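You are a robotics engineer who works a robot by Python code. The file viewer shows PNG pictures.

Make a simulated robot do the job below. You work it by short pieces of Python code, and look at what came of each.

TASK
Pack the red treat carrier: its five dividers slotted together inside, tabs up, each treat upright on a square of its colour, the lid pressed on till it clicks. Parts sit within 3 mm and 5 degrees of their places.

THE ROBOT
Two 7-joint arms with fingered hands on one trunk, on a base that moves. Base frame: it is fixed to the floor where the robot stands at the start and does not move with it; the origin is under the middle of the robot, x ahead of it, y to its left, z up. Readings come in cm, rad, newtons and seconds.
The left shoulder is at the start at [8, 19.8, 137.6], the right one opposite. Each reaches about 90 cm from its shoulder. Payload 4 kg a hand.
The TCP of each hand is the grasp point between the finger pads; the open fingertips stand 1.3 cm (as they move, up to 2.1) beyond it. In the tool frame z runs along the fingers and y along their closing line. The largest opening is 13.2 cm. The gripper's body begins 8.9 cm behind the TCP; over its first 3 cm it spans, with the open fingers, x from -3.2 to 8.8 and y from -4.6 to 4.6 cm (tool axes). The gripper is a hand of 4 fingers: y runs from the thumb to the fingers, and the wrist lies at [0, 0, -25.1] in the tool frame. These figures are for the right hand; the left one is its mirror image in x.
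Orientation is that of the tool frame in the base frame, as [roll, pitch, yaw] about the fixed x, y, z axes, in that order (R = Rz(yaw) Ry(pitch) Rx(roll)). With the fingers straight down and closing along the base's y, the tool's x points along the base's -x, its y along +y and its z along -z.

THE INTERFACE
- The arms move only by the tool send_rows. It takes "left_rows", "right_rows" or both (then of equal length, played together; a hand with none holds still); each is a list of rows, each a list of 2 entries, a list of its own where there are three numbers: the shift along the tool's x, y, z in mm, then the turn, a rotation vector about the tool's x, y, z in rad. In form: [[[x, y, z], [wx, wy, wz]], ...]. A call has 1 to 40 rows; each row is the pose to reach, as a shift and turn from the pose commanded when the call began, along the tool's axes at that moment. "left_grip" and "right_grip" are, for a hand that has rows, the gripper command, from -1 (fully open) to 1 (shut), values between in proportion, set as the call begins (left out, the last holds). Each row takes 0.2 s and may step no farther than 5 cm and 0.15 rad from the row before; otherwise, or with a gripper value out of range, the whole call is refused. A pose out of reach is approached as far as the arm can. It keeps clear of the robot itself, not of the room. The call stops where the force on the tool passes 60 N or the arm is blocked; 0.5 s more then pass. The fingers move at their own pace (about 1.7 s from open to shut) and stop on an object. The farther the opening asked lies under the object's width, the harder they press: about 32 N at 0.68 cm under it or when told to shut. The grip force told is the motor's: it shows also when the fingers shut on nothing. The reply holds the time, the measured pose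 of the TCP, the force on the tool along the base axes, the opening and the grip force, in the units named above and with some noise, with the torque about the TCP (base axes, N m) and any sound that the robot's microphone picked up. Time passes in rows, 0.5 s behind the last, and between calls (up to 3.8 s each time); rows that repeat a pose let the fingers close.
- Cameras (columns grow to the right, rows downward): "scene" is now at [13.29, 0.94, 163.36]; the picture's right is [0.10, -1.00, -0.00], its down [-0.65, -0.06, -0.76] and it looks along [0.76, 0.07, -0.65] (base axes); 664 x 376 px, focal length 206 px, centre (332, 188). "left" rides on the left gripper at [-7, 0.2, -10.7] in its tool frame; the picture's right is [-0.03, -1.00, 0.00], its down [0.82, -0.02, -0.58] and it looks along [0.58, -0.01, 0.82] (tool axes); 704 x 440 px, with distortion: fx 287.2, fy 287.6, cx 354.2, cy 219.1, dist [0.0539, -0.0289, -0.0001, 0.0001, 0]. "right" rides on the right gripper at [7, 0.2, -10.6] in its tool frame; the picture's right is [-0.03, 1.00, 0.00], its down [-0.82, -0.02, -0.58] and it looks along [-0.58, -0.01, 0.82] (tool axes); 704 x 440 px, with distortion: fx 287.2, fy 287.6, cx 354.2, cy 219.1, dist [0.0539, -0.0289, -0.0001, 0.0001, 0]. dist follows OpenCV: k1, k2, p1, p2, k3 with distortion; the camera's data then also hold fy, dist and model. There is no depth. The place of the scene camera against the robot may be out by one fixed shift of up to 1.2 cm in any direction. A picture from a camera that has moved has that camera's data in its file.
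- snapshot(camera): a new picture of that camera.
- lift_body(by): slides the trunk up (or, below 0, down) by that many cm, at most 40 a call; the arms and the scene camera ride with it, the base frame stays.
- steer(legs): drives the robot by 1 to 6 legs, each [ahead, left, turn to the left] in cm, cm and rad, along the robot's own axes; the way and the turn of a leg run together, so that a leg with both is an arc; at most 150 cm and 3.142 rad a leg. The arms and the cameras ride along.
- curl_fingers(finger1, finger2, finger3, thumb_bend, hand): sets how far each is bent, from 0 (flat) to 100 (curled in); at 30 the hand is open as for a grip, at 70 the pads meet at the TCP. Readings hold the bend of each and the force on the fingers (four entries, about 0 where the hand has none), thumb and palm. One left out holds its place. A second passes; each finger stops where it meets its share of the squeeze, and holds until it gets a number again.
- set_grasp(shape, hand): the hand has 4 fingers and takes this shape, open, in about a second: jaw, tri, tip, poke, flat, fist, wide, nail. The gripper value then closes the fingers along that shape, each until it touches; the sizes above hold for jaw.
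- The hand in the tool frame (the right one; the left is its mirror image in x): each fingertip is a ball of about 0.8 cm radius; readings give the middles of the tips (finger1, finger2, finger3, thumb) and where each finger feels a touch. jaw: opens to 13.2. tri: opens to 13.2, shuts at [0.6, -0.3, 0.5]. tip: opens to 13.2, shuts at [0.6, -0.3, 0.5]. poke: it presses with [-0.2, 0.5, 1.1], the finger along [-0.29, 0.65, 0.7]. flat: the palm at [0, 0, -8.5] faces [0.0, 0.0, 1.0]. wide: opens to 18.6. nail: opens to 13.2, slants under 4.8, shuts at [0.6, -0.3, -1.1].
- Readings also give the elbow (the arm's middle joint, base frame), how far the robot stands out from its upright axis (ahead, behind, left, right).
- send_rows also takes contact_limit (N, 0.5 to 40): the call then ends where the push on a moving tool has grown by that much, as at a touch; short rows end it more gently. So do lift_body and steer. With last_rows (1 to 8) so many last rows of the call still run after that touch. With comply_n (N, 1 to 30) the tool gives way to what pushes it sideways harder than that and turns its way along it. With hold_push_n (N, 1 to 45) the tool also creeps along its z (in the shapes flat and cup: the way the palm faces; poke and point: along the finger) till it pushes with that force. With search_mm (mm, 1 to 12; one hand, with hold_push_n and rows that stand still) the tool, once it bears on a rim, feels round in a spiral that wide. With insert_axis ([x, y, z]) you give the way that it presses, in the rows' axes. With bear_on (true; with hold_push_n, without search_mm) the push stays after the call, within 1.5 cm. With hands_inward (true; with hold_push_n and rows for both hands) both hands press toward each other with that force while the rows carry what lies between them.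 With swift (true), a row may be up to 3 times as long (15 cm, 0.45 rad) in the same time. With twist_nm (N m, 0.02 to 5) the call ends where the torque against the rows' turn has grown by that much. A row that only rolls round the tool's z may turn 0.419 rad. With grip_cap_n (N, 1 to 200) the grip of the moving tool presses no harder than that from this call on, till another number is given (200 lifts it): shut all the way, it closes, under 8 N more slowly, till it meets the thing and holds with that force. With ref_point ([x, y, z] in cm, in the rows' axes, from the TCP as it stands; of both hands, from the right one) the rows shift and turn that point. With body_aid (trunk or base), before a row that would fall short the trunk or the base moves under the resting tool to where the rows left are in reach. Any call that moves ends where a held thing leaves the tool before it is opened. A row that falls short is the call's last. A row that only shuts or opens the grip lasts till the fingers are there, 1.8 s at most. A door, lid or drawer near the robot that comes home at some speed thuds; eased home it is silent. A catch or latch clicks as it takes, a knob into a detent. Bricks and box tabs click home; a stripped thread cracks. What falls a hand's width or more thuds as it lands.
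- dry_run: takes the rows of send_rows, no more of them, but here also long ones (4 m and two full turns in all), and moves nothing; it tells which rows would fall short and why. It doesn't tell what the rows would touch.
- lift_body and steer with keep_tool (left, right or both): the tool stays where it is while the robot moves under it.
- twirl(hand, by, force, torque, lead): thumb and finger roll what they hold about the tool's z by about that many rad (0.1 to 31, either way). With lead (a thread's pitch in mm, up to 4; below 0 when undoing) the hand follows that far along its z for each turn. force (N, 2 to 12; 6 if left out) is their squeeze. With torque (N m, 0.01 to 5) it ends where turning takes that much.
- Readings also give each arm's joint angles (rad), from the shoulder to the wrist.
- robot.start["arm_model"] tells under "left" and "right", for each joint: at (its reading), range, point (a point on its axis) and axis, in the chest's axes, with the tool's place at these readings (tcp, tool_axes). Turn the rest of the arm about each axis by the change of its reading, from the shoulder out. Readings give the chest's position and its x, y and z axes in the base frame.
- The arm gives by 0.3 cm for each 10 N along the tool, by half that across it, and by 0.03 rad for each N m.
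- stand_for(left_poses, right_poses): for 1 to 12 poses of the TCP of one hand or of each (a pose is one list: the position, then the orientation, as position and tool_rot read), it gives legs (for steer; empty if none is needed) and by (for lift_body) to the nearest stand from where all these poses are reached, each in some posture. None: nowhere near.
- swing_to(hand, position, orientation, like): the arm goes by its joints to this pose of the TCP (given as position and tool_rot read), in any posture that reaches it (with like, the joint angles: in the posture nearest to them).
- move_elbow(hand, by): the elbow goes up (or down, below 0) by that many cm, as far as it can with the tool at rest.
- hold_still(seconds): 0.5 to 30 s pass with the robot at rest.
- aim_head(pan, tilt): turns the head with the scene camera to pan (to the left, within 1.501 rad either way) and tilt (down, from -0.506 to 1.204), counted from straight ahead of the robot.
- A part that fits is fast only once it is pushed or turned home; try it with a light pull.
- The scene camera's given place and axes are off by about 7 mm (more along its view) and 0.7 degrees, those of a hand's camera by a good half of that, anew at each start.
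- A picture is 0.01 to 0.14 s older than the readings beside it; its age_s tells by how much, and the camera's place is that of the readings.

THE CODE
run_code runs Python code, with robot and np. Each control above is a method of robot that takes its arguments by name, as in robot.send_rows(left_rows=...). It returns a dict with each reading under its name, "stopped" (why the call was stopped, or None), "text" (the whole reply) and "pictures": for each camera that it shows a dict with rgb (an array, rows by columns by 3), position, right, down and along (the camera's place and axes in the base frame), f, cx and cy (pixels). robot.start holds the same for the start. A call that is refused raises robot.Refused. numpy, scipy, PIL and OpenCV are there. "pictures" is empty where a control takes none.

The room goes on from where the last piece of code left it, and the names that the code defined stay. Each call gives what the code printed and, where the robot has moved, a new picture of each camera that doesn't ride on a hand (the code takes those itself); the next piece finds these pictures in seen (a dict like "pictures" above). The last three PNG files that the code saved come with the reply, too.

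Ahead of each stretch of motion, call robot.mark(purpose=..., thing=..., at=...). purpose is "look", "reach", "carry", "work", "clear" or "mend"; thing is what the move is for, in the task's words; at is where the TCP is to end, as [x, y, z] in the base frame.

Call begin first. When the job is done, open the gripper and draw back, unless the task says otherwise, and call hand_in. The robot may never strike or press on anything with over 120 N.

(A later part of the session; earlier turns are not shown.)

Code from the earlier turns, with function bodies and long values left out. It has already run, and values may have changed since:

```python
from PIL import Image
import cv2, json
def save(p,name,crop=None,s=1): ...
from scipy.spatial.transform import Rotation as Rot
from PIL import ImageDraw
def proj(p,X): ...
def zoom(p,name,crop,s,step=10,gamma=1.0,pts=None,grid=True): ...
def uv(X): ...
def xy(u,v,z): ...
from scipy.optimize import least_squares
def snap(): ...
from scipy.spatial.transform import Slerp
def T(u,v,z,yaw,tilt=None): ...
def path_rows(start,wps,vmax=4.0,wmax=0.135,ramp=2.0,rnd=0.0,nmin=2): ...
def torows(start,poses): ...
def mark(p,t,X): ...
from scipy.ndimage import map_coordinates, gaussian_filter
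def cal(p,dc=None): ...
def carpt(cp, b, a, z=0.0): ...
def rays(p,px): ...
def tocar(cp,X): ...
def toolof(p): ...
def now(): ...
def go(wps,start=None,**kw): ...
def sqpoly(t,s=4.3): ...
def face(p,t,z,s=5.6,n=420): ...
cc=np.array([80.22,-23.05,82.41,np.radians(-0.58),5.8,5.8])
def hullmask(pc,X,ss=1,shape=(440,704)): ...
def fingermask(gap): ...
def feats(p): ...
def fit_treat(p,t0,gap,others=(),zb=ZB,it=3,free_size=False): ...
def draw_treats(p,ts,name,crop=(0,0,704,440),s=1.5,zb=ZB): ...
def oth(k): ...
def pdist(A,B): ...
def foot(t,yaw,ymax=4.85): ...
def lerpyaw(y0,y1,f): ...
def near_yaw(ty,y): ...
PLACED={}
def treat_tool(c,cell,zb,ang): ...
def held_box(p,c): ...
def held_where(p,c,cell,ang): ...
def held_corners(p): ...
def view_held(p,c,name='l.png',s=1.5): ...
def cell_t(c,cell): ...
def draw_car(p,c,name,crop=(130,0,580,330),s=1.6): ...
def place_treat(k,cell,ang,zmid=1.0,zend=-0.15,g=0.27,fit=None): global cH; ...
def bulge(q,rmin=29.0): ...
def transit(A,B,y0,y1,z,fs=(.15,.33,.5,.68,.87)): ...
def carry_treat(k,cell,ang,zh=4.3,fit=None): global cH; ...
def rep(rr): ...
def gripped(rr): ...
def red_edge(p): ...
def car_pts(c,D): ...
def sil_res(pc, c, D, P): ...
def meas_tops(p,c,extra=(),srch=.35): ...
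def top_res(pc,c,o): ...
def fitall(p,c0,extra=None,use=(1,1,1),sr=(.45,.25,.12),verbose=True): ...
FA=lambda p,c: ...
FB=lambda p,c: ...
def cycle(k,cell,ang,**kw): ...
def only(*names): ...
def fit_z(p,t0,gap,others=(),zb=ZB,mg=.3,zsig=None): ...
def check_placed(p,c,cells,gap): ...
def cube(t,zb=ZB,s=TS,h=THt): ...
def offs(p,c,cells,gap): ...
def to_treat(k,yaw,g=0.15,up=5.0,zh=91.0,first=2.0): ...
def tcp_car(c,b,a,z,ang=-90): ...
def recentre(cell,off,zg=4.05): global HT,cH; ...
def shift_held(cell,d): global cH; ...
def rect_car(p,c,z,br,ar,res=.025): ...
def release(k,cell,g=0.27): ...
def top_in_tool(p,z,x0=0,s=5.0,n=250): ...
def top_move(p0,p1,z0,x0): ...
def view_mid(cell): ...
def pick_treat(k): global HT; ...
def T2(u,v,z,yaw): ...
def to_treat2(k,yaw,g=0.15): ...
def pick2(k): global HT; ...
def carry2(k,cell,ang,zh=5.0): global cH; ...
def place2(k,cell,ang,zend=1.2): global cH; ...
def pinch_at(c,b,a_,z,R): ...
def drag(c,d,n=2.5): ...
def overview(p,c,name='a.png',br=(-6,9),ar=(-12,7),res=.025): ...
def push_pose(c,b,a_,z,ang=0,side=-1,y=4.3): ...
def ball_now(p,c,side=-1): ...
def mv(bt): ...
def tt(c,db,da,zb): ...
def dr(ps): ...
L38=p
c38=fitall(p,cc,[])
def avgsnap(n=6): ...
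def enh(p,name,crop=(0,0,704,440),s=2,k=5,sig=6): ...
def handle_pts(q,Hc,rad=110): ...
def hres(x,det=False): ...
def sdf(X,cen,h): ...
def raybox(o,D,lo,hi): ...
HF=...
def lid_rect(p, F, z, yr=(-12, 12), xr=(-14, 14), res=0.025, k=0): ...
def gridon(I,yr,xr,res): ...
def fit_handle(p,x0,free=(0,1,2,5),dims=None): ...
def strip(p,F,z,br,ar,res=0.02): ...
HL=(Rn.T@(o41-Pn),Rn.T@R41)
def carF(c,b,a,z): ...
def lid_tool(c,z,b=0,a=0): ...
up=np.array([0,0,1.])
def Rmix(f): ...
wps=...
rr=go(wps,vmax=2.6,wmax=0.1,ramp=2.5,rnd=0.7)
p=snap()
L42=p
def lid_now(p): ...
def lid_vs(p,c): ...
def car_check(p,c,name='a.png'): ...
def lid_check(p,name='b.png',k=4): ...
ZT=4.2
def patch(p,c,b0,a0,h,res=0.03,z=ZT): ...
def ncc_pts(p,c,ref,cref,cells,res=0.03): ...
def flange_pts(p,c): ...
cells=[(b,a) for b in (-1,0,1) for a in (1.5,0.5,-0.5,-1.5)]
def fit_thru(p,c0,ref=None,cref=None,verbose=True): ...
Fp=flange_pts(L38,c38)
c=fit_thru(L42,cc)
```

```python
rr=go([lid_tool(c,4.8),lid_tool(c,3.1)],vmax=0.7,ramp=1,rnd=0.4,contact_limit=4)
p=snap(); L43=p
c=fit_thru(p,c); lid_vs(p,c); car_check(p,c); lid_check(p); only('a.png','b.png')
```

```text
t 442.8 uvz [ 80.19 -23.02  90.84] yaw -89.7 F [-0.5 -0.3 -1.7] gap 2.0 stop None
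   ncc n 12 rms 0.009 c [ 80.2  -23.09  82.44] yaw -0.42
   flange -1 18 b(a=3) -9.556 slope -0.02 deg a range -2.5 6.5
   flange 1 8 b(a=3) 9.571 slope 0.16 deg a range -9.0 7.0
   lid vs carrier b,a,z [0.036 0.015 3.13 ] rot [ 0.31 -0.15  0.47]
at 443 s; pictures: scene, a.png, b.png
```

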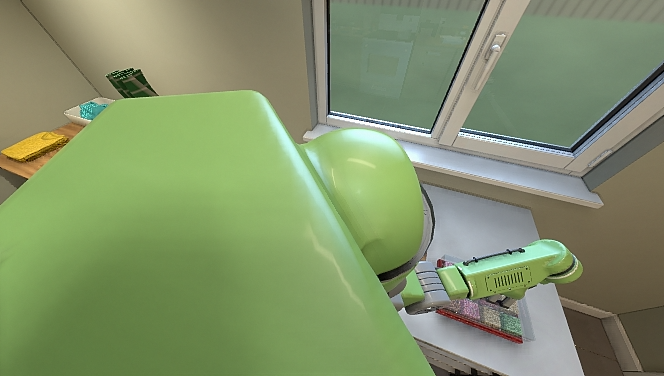

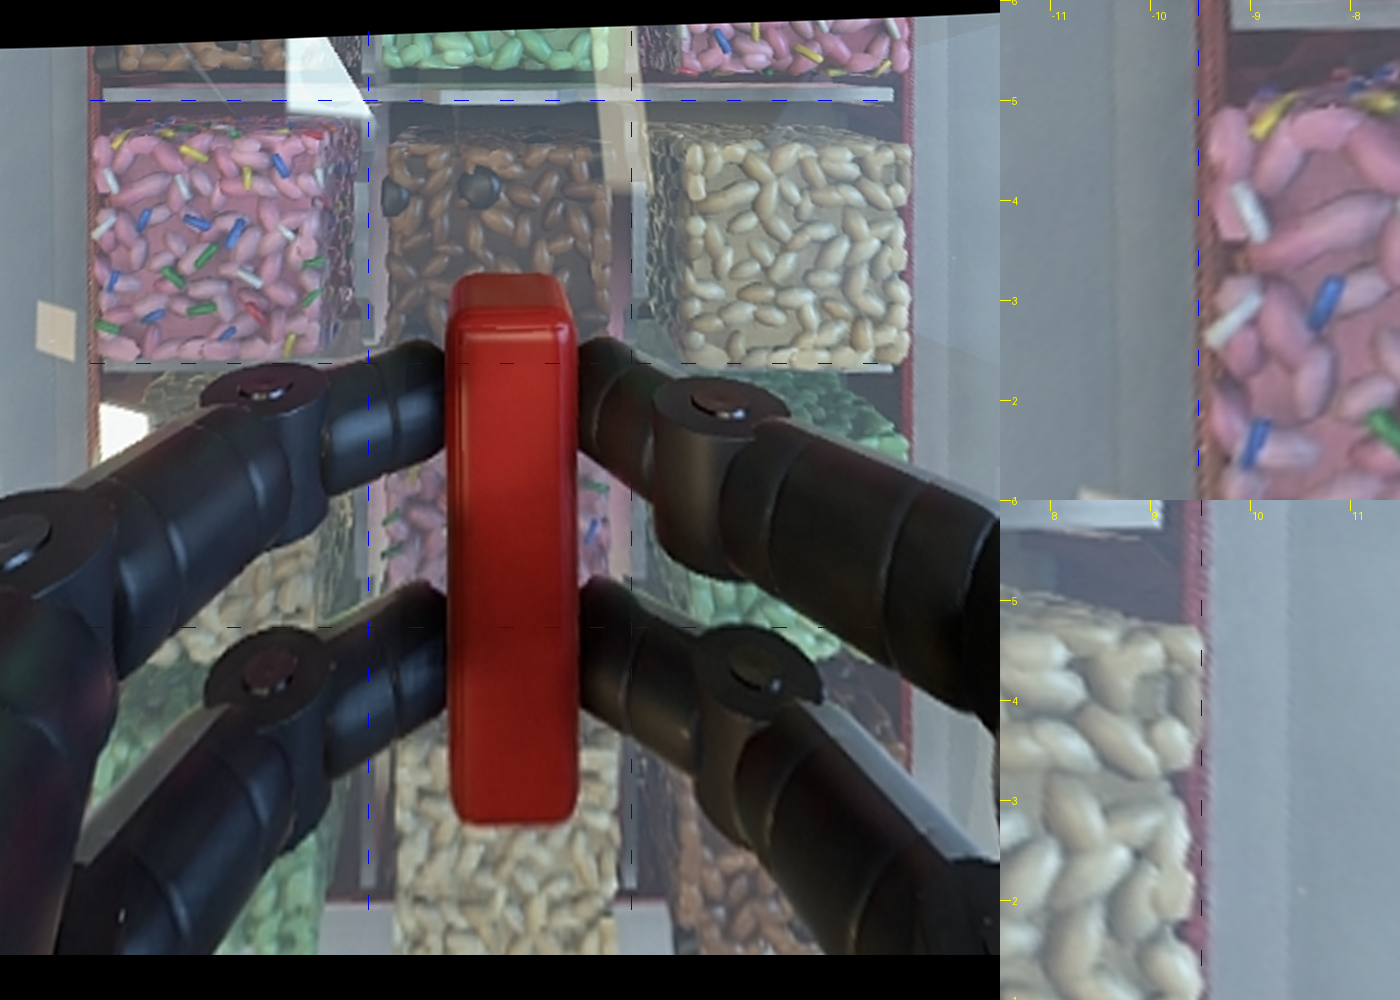

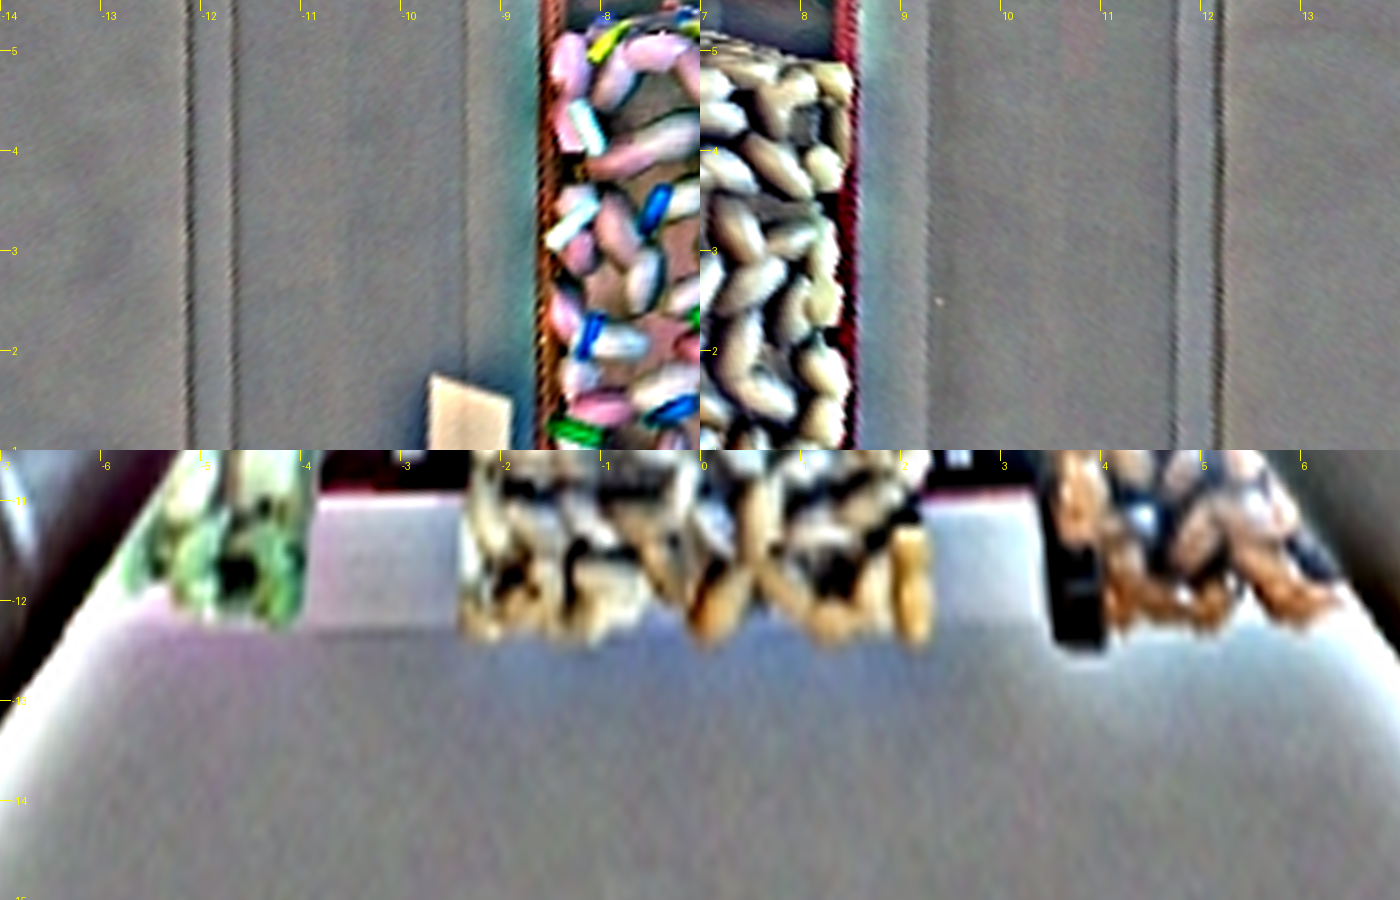

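```python
c[1]+=0.08
Pa,Ra=lid_tool(c,2.8); Pn,Rn=now()
Rh=Slerp([0,1],Rot.from_matrix([Rn,Ra]))(0.85).as_matrix()
def lid_toolR(c,z,Rt,b=0,a=0): return carpt(c,b,a,z)-Rt@HL[0],Rt
mark('work','lid: set it on the carrier',lid_tool(c,1.4)[0])
rr=go([lid_toolR(c,2.8,Rh),lid_toolR(c,1.2,Rh)],vmax=0.2,ramp=1,contact_limit=4)
print(rr['left_finger forces'],rr['left_wrist_torque'])
p=snap(); L44=p
c=fit_thru(p,c); lid_vs(p,c); car_check(p,c); lid_check(p); only('a.png','b.png')
```

```text
t 445.5 uvz [ 80.25 -22.93  89.38] yaw -90.4 F [ 0.1  0.6 -0.2] gap 2.02 stop stopped in row 11 (left hand): the force on the tool changed by as much as was asked; the commanded pose now lies on the row's line, as far along as the tool got
[17.4, 17.6, 18.4, 0.1, 16.4, 0.0] [0.05, -0.05, 0.01]
   ncc n 14 rms 0.013 c [ 80.02 -23.03  82.45] yaw -0.42
   flange -1 9 b(a=3) -9.532 slope -0.40 deg a range -2.0 5.5
   lid vs carrier b,a,z [0.062 0.068 1.667] rot [-0.19 -0.19 -0.03]
at 445 s; pictures: scene, a.png, b.png
```

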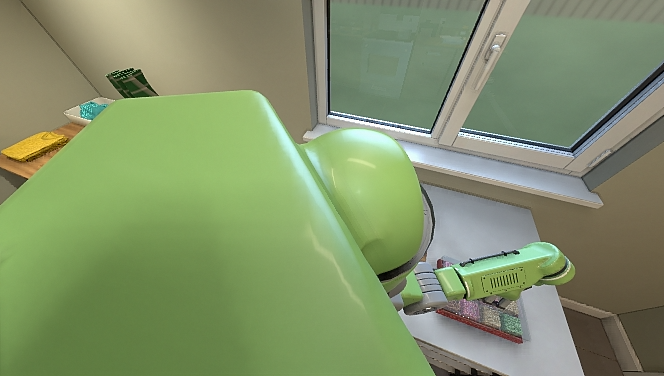

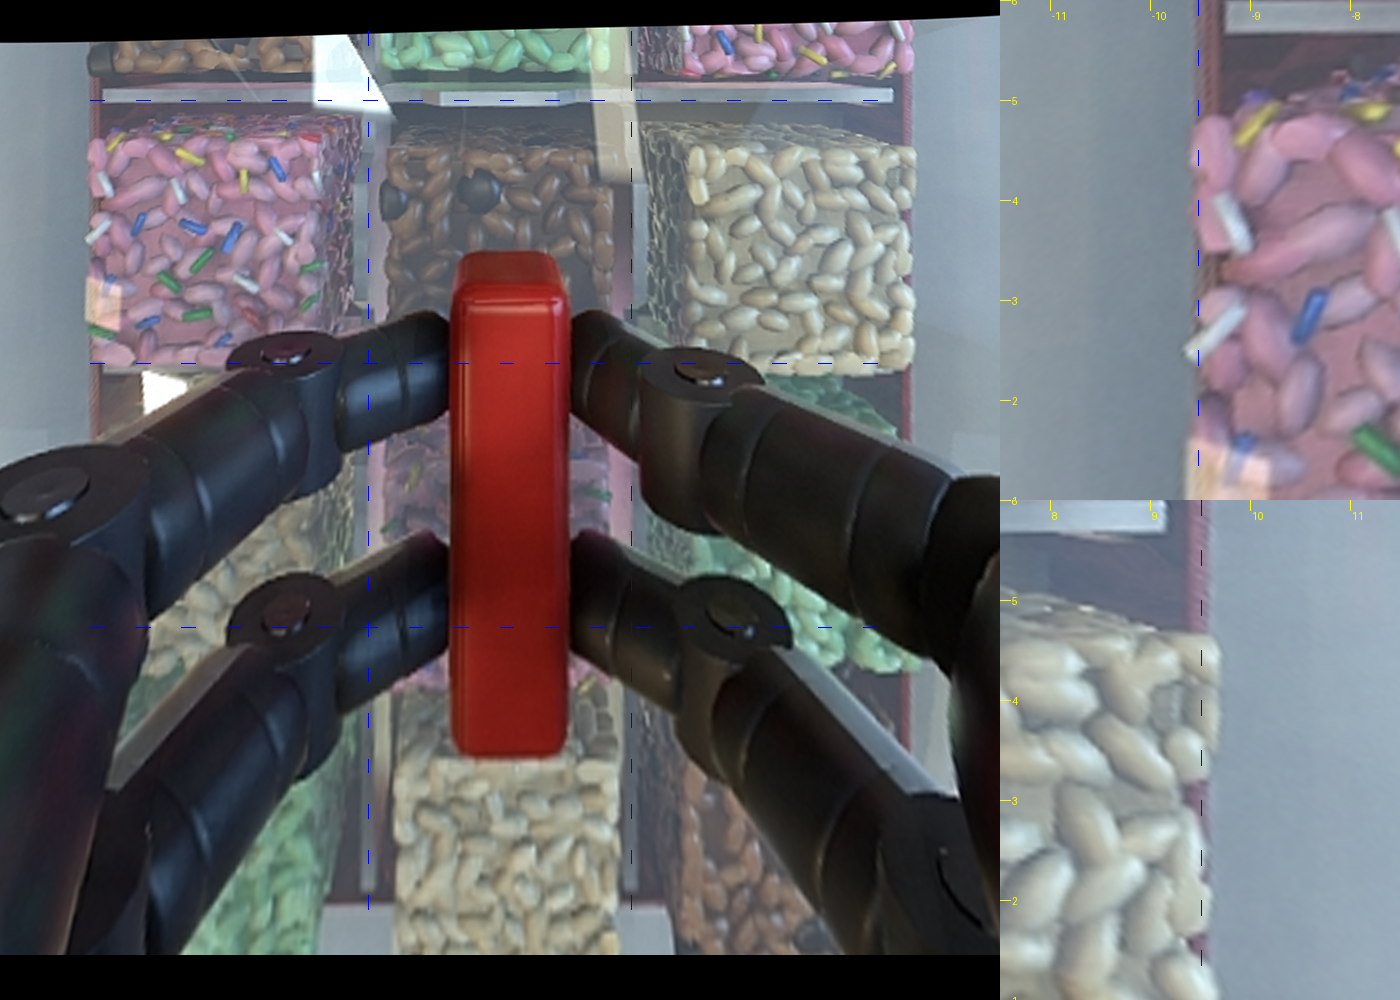

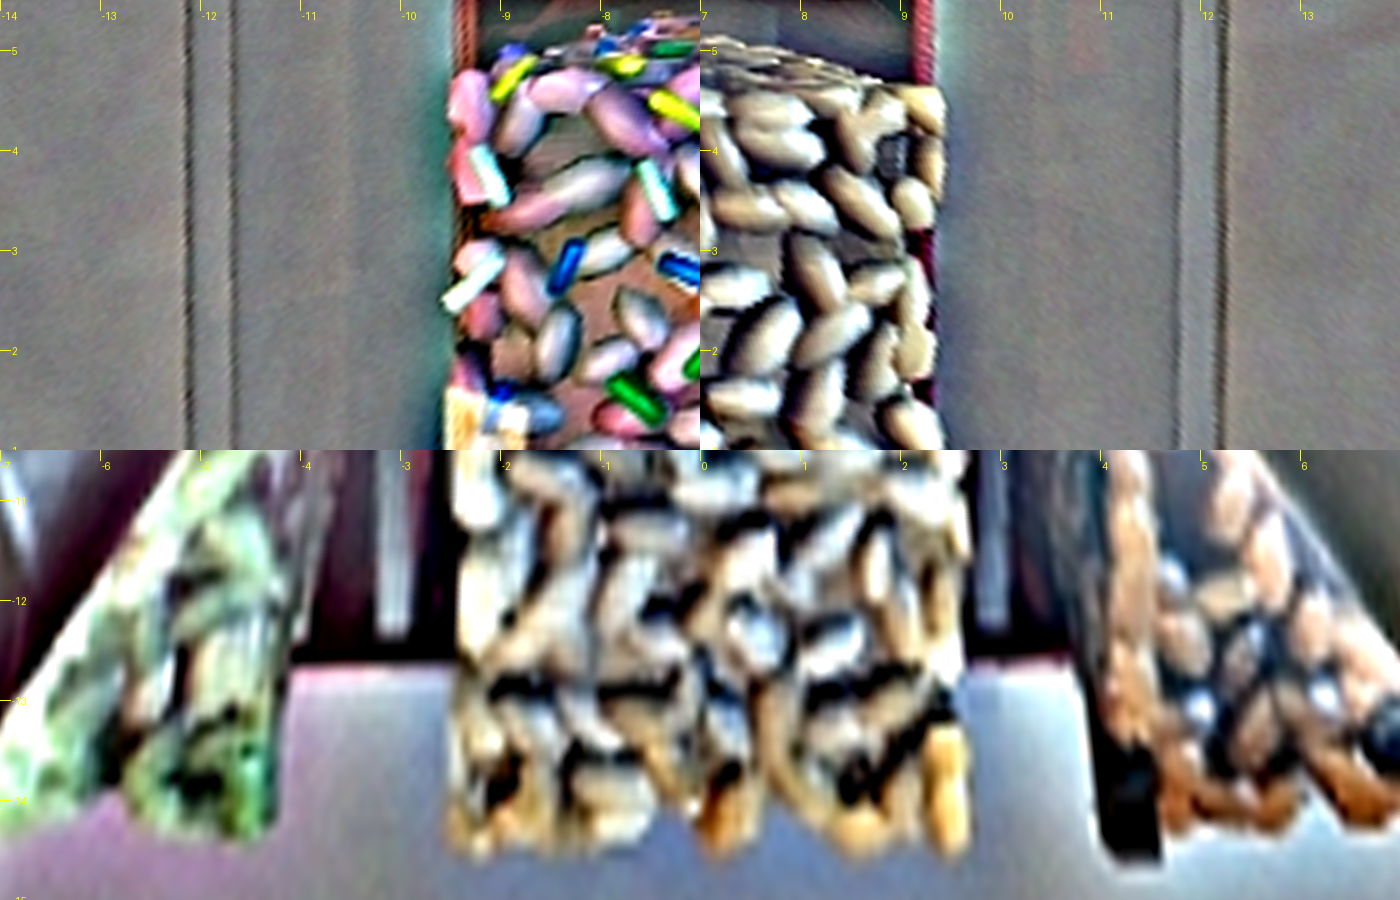

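```python
Pn,Rn=now()
mark('work','lid: press it on till it clicks',Pn-0.3*up)
rr=robot.send_rows(left_rows=[[[0,0,0],[0,0,0]]]*8,hold_push_n=25); rep(rr)
print(rr['text'])
p=snap(); L45=p
c=fit_thru(p,c); lid_vs(p,c)
```

```text
t 447.2 uvz [ 80.13 -23.04  89.09] yaw -90.2 F [-3.7  4.  23.7] gap 2.09 stop None
  EXTRA: ['heard: snap']
time: 447.2
left_position: [75.0, -36.41, 89.09]
left_tool_rot: [-3.13, -0.008, -1.747]
left_wrist_force: [-3.0, 4.6, 23.7]
left_mean force: [-1.84, 3.99, 18.08]
left_wrist_torque: [0.13, 0.01, -0.04]
left_finger_gap: 2.09
left_grip_force: 22.0
left_shape: jaw
left_bend: [68.0, 68.0, 67.0, 64.0]
left_finger forces: [22.5, 21.7, 19.9, 0.0, 20.8, 0.0]
left_fingertips: [[-1.84, 1.36, 0.35], [1.86, 1.32, 0.27], [1.81, -1.43, 0.25], [-1.95, -1.46, 0.27]]
left_touch: [[-1.75, 0.8, 0.29], [1.8, 0.91, 0.28], [1.73, -0.86, 0.27], [-1.83, -0.99, 0.36]]
left_joint angles: [-0.019, 0.312, 0.363, 1.098, 2.363, 2.196, 0.286]
left_elbow: [65.1, -7.14, 111.5]
right_position: [33.46, -27.64, 99.8]
right_tool_rot: [3.139, 0.002, 1.924]
right_wrist_force: [-0.3, -1.1, -0.2]
right_mean force: [0.0, -0.02, 0.05]
right_wrist_torque: [-0.01, -0.01, 0.01]
right_finger_gap: 13.19
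right_grip_force: 0.1
right_shape: jaw
right_bend: [30.0, 30.0, 30.0, 30.0]
right_finger forces: [0.1, 0.0, 0.0, 0.0, 0.0, 0.0]
right_fingertips: [[1.86, 7.39, 0.48], [-1.75, 7.38, 0.41], [-1.83, -7.34, 0.53], [1.78, -7.44, 0.5]]
right_joint angles: [-0.091, -0.881, 1.361, 1.559, 1.927, 2.775, 0.447]
right_elbow: [21.13, -1.58, 114.29]
left joints allow a turn about the tool's z of: [3.316, -2.618]
trunk travel left (down, up): [-79.3, 4.7]
robot x, y, heading: [37.88, 10.7, -1.223]
stands out: [62.9, 27.5, 27.5, 27.5]
chest position: [37.51, 11.05, 138.44]
chest axes: [[0.3456, -0.9384, 0.0019], [0.9384, 0.3456, 0.001], [-0.0015, 0.0014, 1.0]]
head pan, tilt: [1.4, 0.85]
heard: snap
   ncc n 15 rms 0.013 c [ 80.24 -23.16  82.37] yaw -0.49
   flange -1 10 b(a=3) -9.537 slope -0.19 deg a range -2.0 5.5
   lid vs carrier b,a,z [0.074 0.024 1.43 ] rot [-0.66 -0.59 -0.04]
at 447 s; pictures: scene
```

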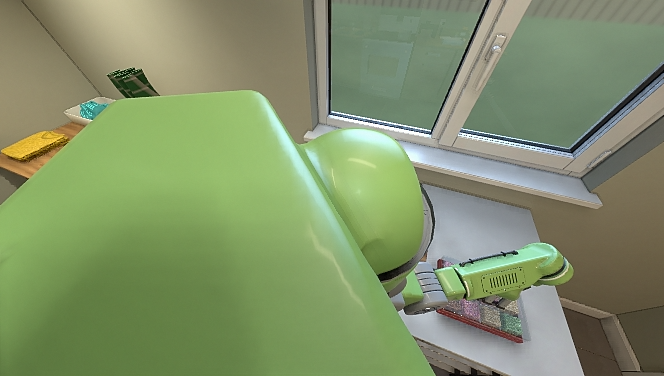

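```python
mark('work','lid: light pull to check that it holds',now()[0]+0.15*up)
rows=[[[0,0,-z],[0,0,0]] for z in (2.0,4.5,6.5,7.8,8.6,8.6,8.6,8.6)]
rr=robot.send_rows(left_rows=rows); rep(rr); print(rr.get('left_mean force'), rr['left_finger forces'], rr['left_wrist_torque'])
p=snap(); L46=p
c=fit_thru(p,c); lid_vs(p,c)
```

```text
t 448.9 uvz [ 80.13 -23.04  89.14] yaw -90.3 F [-1.8  4.5  9.6] gap 2.07 stop None
[-1.09, 3.82, 10.38] [20.9, 20.7, 19.6, 0.0, 20.2, 0.0] [0.02, -0.03, -0.04]
   ncc n 15 rms 0.013 c [ 80.33 -23.1   82.47] yaw -0.44
   flange -1 9 b(a=3) -9.527 slope -0.38 deg a range -2.0 5.5
   flange 1 4 b(a=3) 9.523 slope -0.39 deg a range -8.0 6.5
   lid vs carrier b,a,z [0.046 0.06  1.495] rot [-0.24 -0.47 -0.02]
at 449 s; pictures: scene
```

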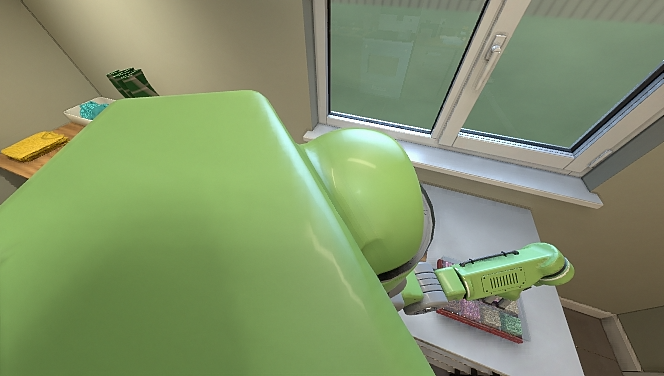

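```python
rows=[[[0,0,-z],[0,0,0]] for z in (2.5,5.0,7.0,8.2,8.2,8.2,8.2)]
rr=robot.send_rows(left_rows=rows); rep(rr); print(rr.get('left_mean force'), rr['left_finger forces'], rr['left_wrist_torque'])
p=snap(); L47=p
c=fit_thru(p,c); lid_vs(p,c)
```

```text
t 450.4 uvz [ 80.18 -22.97  89.28] yaw -90.4 F [-1.6 -0.7 -8.1] gap 2.04 stop None
[-0.92, -1.16, -7.32] [18.0, 18.5, 17.7, 0.0, 17.4, 0.1] [-0.04, -0.01, -0.01]
   ncc n 15 rms 0.013 c [ 80.28 -23.08  82.4 ] yaw -0.49
   flange -1 7 b(a=3) -9.548 slope -0.40 deg a range -2.0 5.5
   lid vs carrier b,a,z [0.017 0.103 1.588] rot [ 0.04 -0.1  -0.09]
at 450 s; pictures: scene
```

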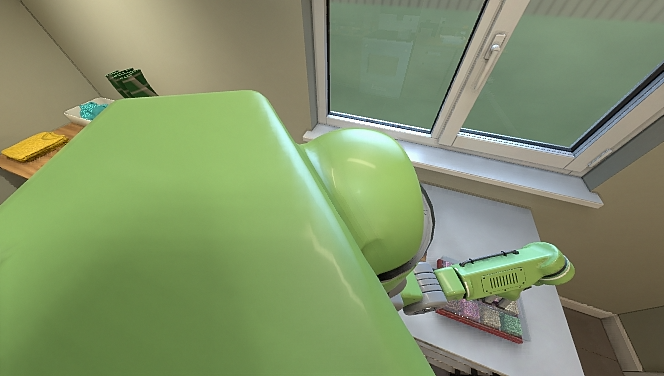

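```python
def lid_true(p):
    c_=fit_thru(p,cc,verbose=False); o,F=lid_now(p); w=uv(o)
    x0=HF.copy(); x0[0],x0[1]=w[0],w[1]; x0[2]=np.degrees(c_[3]); dz=w[2]-83.0; x0[5]+=dz; x0[6]+=dz
    y=fit_handle(p,x0)
    print('    lid bottom in carrier',tocar(c_,xy(y[0],y[1],w[2]+y[3])).round(3),'yaw diff %.2f'%(y[2]-np.degrees(c_[3])),'carrier',c_[:3].round(2))
for nm in ('L42','L43','L44','L45','L46','L47'):
    print(nm); lid_true(globals()[nm])
lid_check(L47); only('b.png')
```

```text
L42
handle fit [ 80.003 -23.105  -1.003  -0.024] 101 med 0.015
    lid bottom in carrier [[-0.187 -0.096  5.894]] yaw diff -0.67 carrier [ 80.19 -23.01  82.64]
L43
handle fit [ 80.249 -23.138  -0.009  -0.038] 99 med 0.016
    lid bottom in carrier [[ 0.054 -0.051  3.092]] yaw diff 0.41 carrier [ 80.2  -23.09  82.44]
L44
handle fit [ 80.086 -22.985  -0.589  -0.004] 101 med 0.01
    lid bottom in carrier [[0.07  0.05  1.663]] yaw diff -0.17 carrier [ 80.02 -23.03  82.45]
L45
handle fit [ 80.262 -23.097  -0.648   0.136] 98 med 0.011
    lid bottom in carrier [[0.017 0.068 1.564]] yaw diff -0.16 carrier [ 80.24 -23.16  82.37]
L46
handle fit [ 80.339 -23.037  -0.505   0.084] 101 med 0.01
    lid bottom in carrier [[0.007 0.064 1.576]] yaw diff -0.07 carrier [ 80.33 -23.1   82.47]
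L47
handle fit [ 80.288 -23.012  -0.642   0.006] 100 med 0.01
    lid bottom in carrier [[0.011 0.071 1.594]] yaw diff -0.15 carrier [ 80.28 -23.08  82.4 ]
at 450 s; pictures: b.png
```

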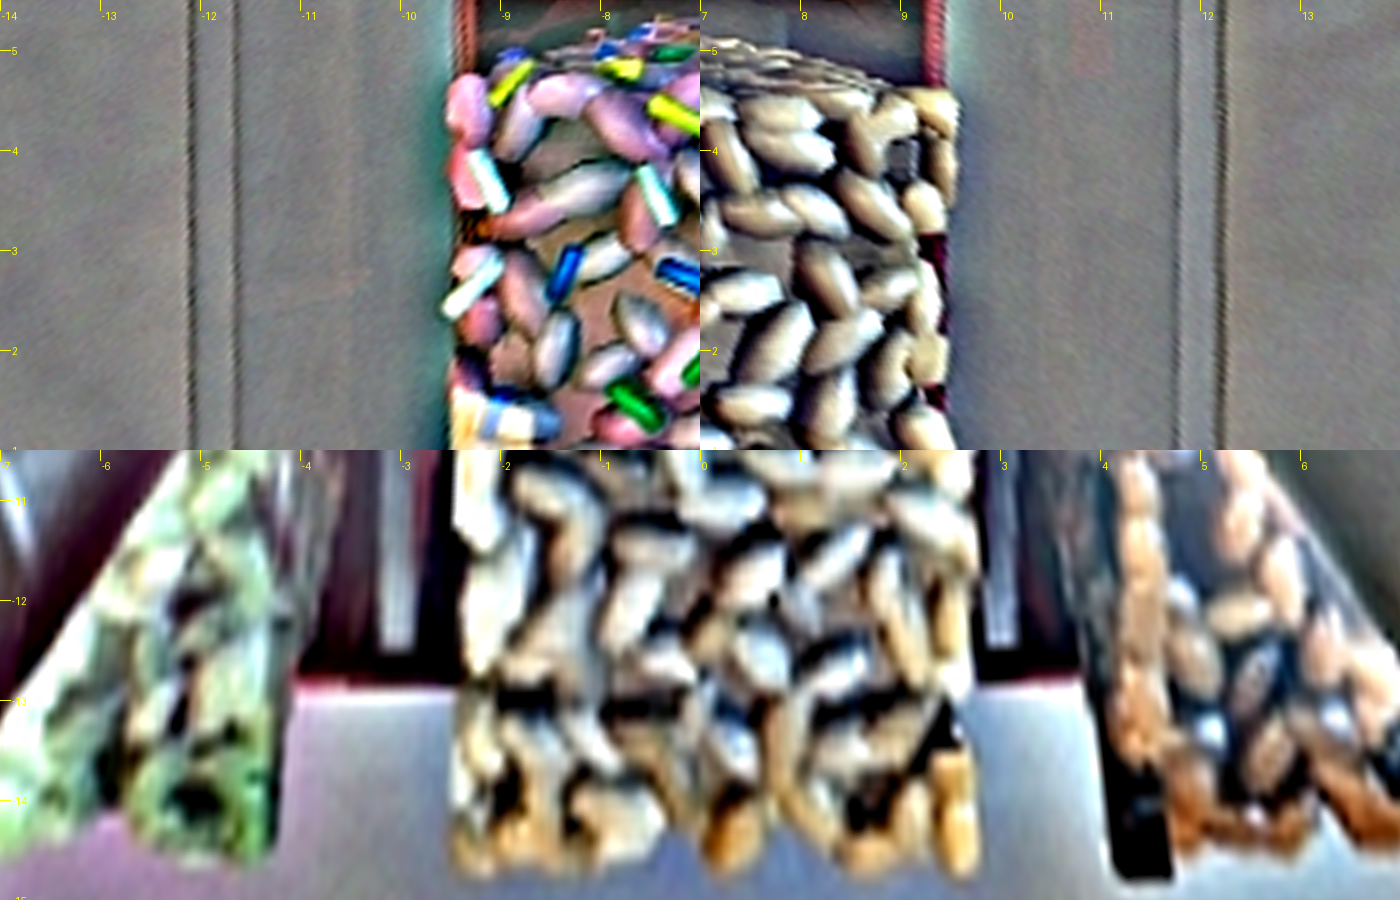

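```python
Pe=T(82.0,-7.0,98.0,-90)
mark('clear','lid: let go and draw back',Pe[0])
rr=robot.send_rows(left_rows=[[[0,0,1.8],[0,0,0]],[[0,0,3.3],[0,0,0]]]); rep(rr)
Pn,Rn=now()
poses=[(Pn,Rn)]+path_rows((Pn,Rn),[(Pn+3.5*up,Rn),T(80.8,-18,96,-90),Pe],vmax=3.0,ramp=2.5,rnd=0.7)
rr=robot.send_rows(left_rows=torows((Pn,Rn),poses),left_grip=-1); rep(rr)
p=snap(); L48=p
save(p,'l.png',None,2); zoom(p,'a.png',(200,60,500,330),4.5,grid=False); only('l.png','a.png')
```

```text
t 451.1 uvz [ 80.24 -22.94  89.3 ] yaw -90.4 F [-1.6  1.1  2. ] gap 2.05 stop None
  EXTRA: ['heard: pop']
t 455.6 uvz [82.05 -6.81 97.97] yaw -89.8 F [-0.4 -0.2 -0.2] gap 13.13 stop None
  EXTRA: ['heard: snap']
at 456 s; pictures: scene, l.png, a.png
```

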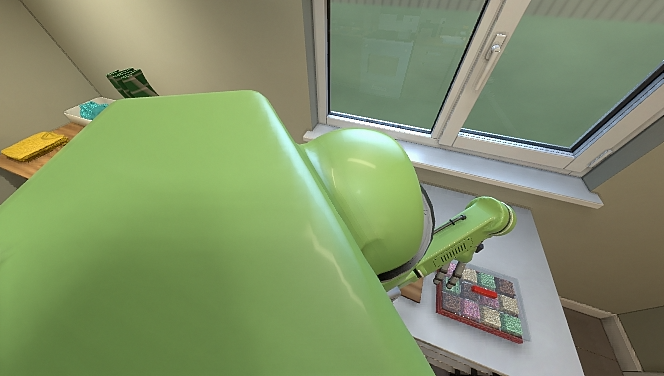

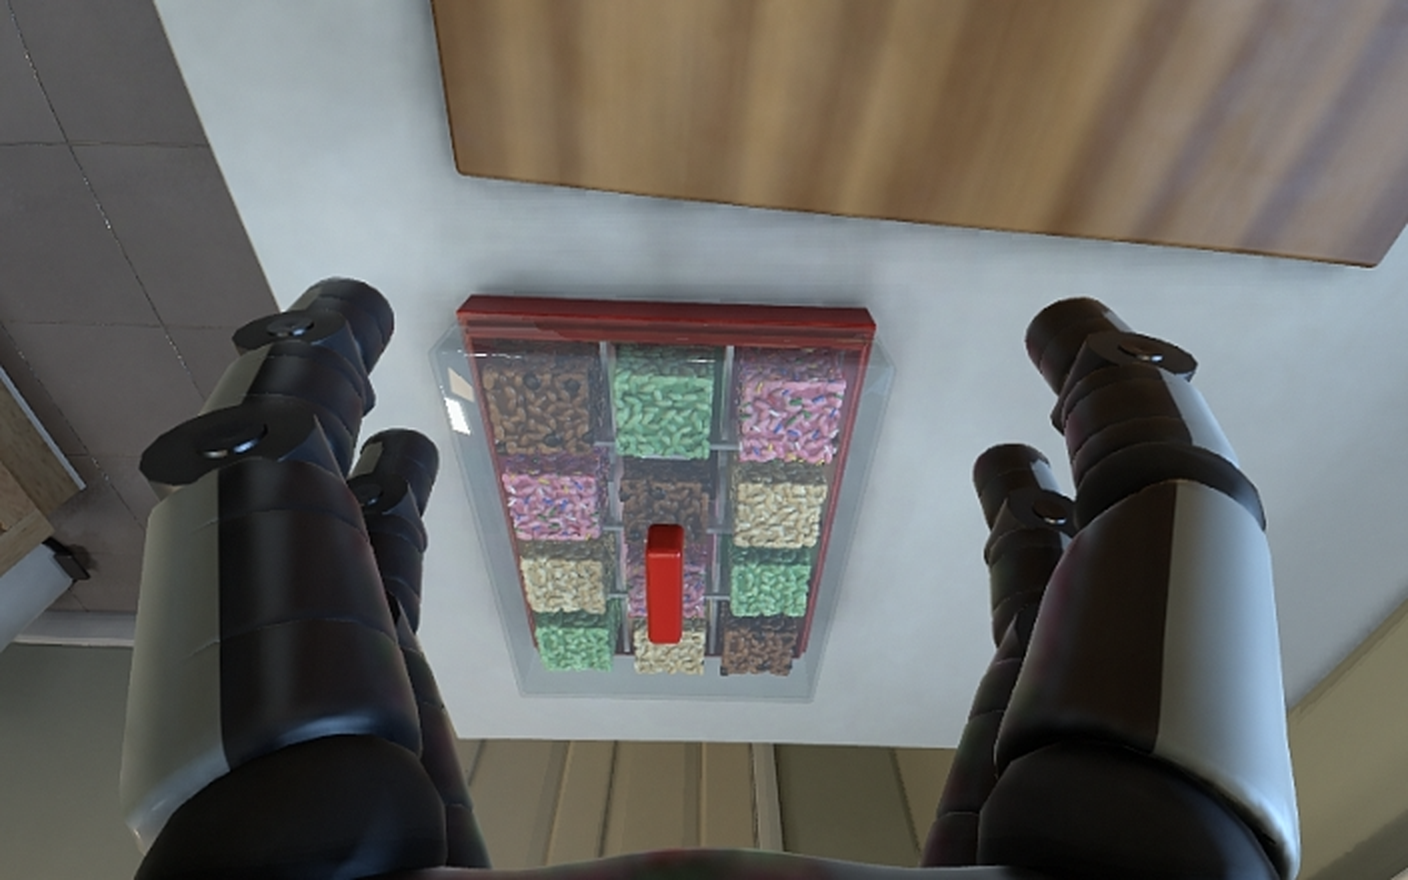

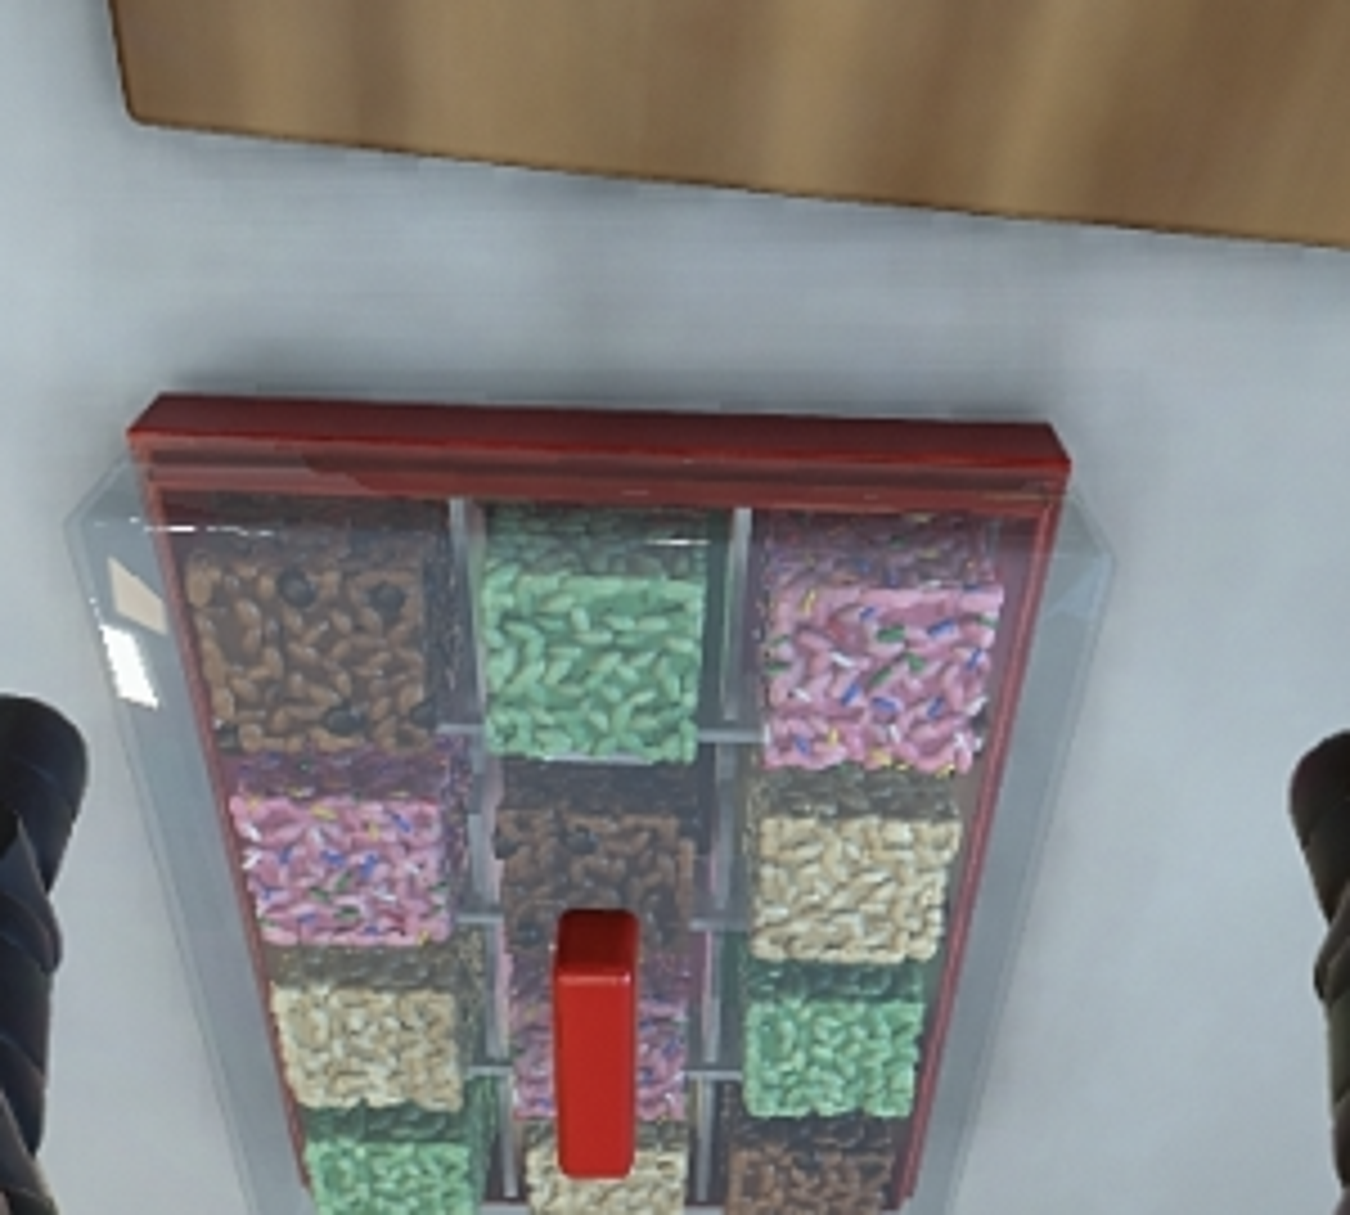

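```python
c48=fit_thru(L48,cc)
o,F=carF(c48,0,0,1.57); w=uv(o)
x0=HF.copy(); x0[0],x0[1]=w[0],w[1]; x0[2]=np.degrees(c48[3]); dz=w[2]-83.0; x0[5]+=dz; x0[6]+=dz
y48=fit_handle(L48,x0)
print('lid bottom in carrier',tocar(c48,xy(y48[0],y48[1],w[2]+y48[3])).round(3),'yaw diff %.2f'%(y48[2]-np.degrees(c48[3])))
M=ncc_pts(L48,c48,L38,c38,cells)
for (bi,ai) in cells:
    q=M[(abs(M[:,0]-bi*5.8)<2)&(abs(M[:,1]-ai*5.8)<2)]
    print((bi,ai),PLACED[(bi,ai)],len(q),q[:,5:7].mean(0).round(3) if len(q) else None)
overview(L48,c48,br=(-11,11),ar=(-14,14),res=0.025)
I=enh(L48,'b.png',(200,130,460,360),5,k=3); d=ImageDraw.Draw(I); qq=cal(L48)
for z in (1.57,1.57+3.5):
    for sb in (-1,1):
        for sa in (-1,1):
            px=(np.ravel(proj(qq,carpt(c48,sb*9.49,sa*12.39,z)))+0.5-np.array([200,130]))*5
            d.ellipse([px[0]-3,px[1]-3,px[0]+3,px[1]+3],outline=(0,0,255))
I.save('b.png'); only('a.png','b.png')
```

```text
ncc n 40 rms 0.01 c [ 80.22 -22.88  82.42] yaw -0.48
   flange -1 34 b(a=3) -9.484 slope 0.06 deg a range -10.5 7.0
   flange 1 36 b(a=3) 9.501 slope 0.07 deg a range -10.5 7.0
handle fit [ 80.242 -23.001  -0.587  -0.05 ] 58 med 0.014
lid bottom in carrier [[ 0.027 -0.121  1.52 ]] yaw diff -0.11
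(-1, 1.5) C3 4 [-0.006  0.009]
(-1, 0.5) P2 4 [-0.008 -0.006]
(-1, -0.5) N2 4 [-0.009 -0.003]
(-1, -1.5) G3 4 [-0.008  0.003]
(0, 1.5) G2 4 [ 0.002 -0.009]
(0, 0.5) C1 2 [0.008 0.007]
(0, -0.5) P3 0 None
(0, -1.5) N1 2 [0.001 0.   ]
(1, 1.5) P1 4 [ 0.004 -0.013]
(1, 0.5) N3 4 [ 0.004 -0.006]
(1, -0.5) G1 4 [0.001 0.009]
(1, -1.5) C2 4 [0.011 0.012]
at 456 s; pictures: a.png, b.png
```

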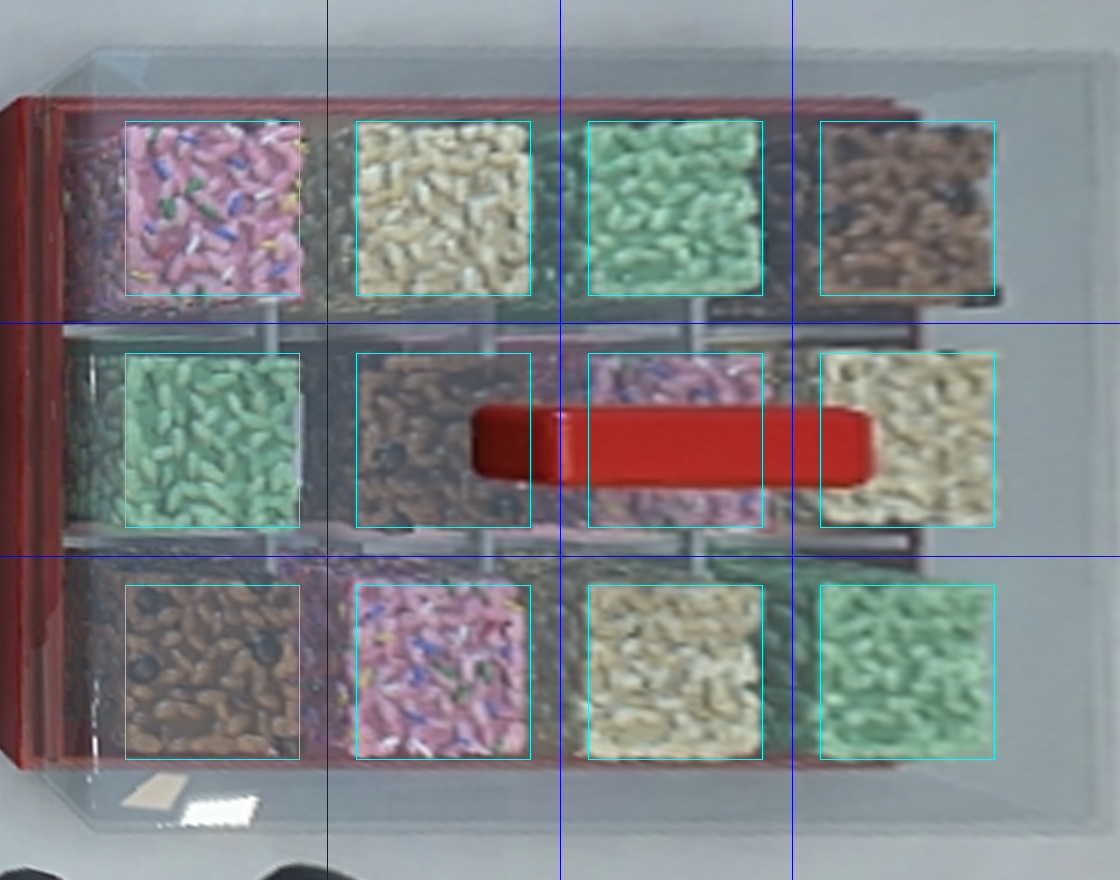

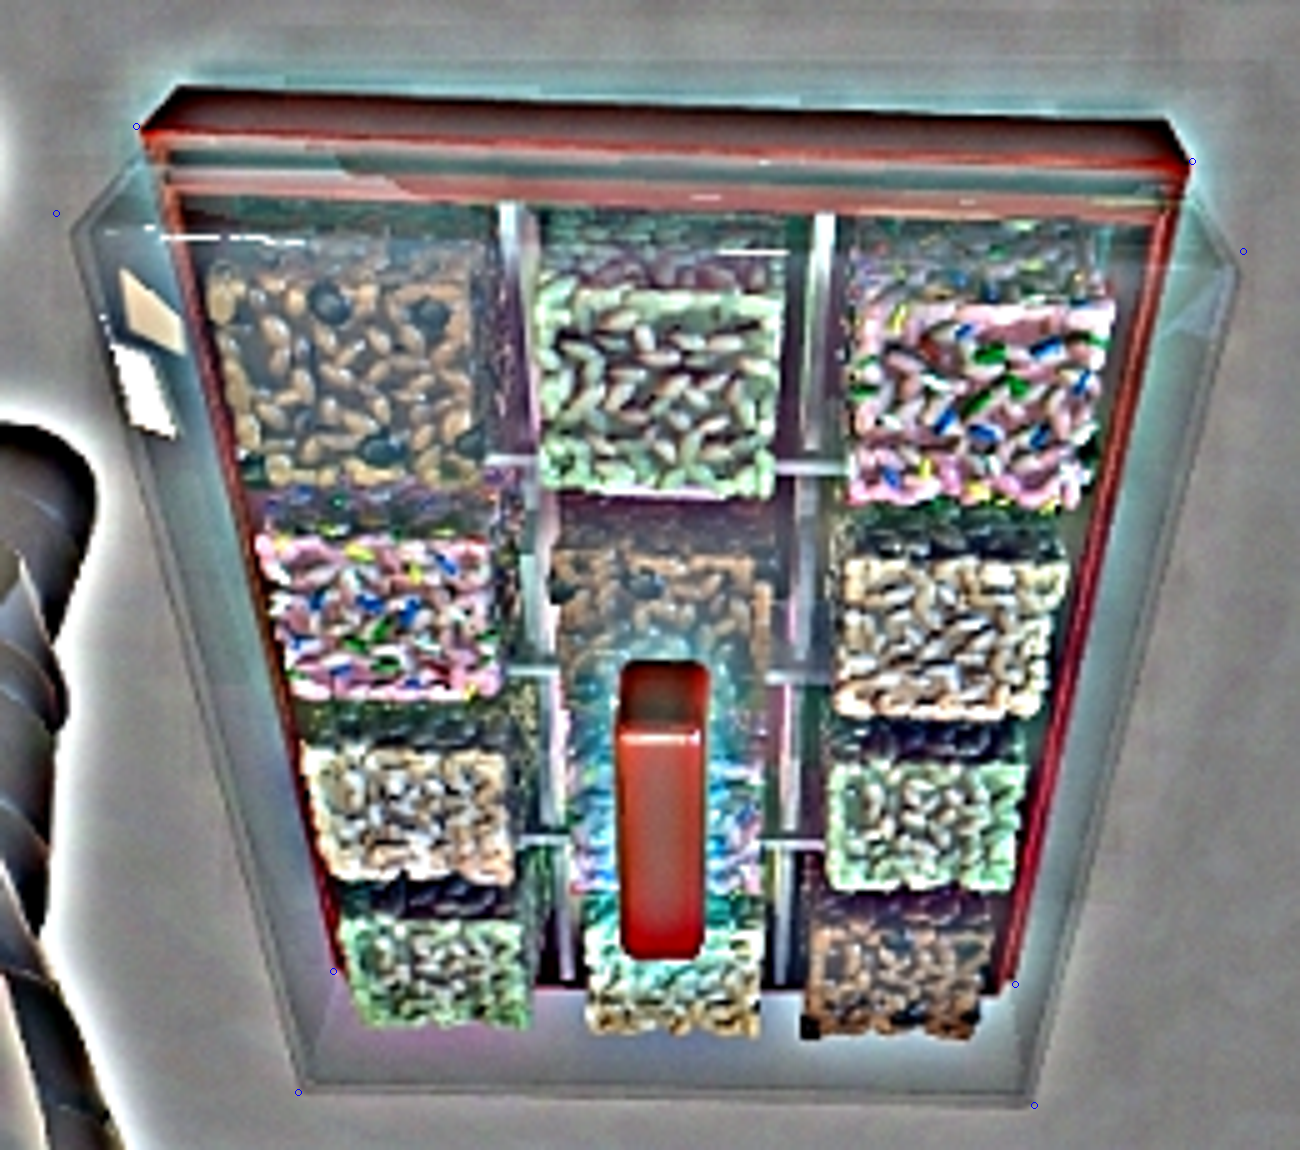

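```python
Pg,Rg=lid_tool(c48,1.57+0.1)
mark('mend','lid: press it home again after the pull popped it',Pg)
rr=go([(xy(80.7,-19,95.2),Rg),(Pg+3.0*up,Rg)],vmax=3.0,ramp=2.5,rnd=0.7,left_grip=0.5)
p=snap(); L49=p
c=fit_thru(p,c48)
o,F=carF(c,0,0,1.57); w=uv(o)
x0=HF.copy(); x0[0],x0[1]=w[0],w[1]; x0[2]=np.degrees(c[3]); dz=w[2]-83.0; x0[5]+=dz; x0[6]+=dz
y=fit_handle(p,x0)
print('lid bottom in carrier',tocar(c,xy(y[0],y[1],w[2]+y[3])).round(3),'yaw diff %.2f'%(y[2]-np.degrees(c[3])))
lid_vs(p,c)
save(p,'l.png',None,1.5); only('l.png')
```

```text
t 458.4 uvz [ 80.15 -22.84  92.26] yaw -90.3 F [ 0.8 -0.5  0.1] gap 3.38 stop None
   ncc n 14 rms 0.011 c [ 80.24 -23.13  82.54] yaw -0.55
   flange -1 13 b(a=3) -9.426 slope 0.18 deg a range -8.0 6.0
   flange 1 7 b(a=3) 9.524 slope -0.17 deg a range -2.0 6.5
handle fit [ 80.296 -23.049  -0.769   0.066] 124 med 0.008
lid bottom in carrier [[0.059 0.078 1.636]] yaw diff -0.22
   lid vs carrier b,a,z [-0.052  0.278  4.693] rot [-0.19  0.31 -0.04]
at 458 s; pictures: scene, l.png
```

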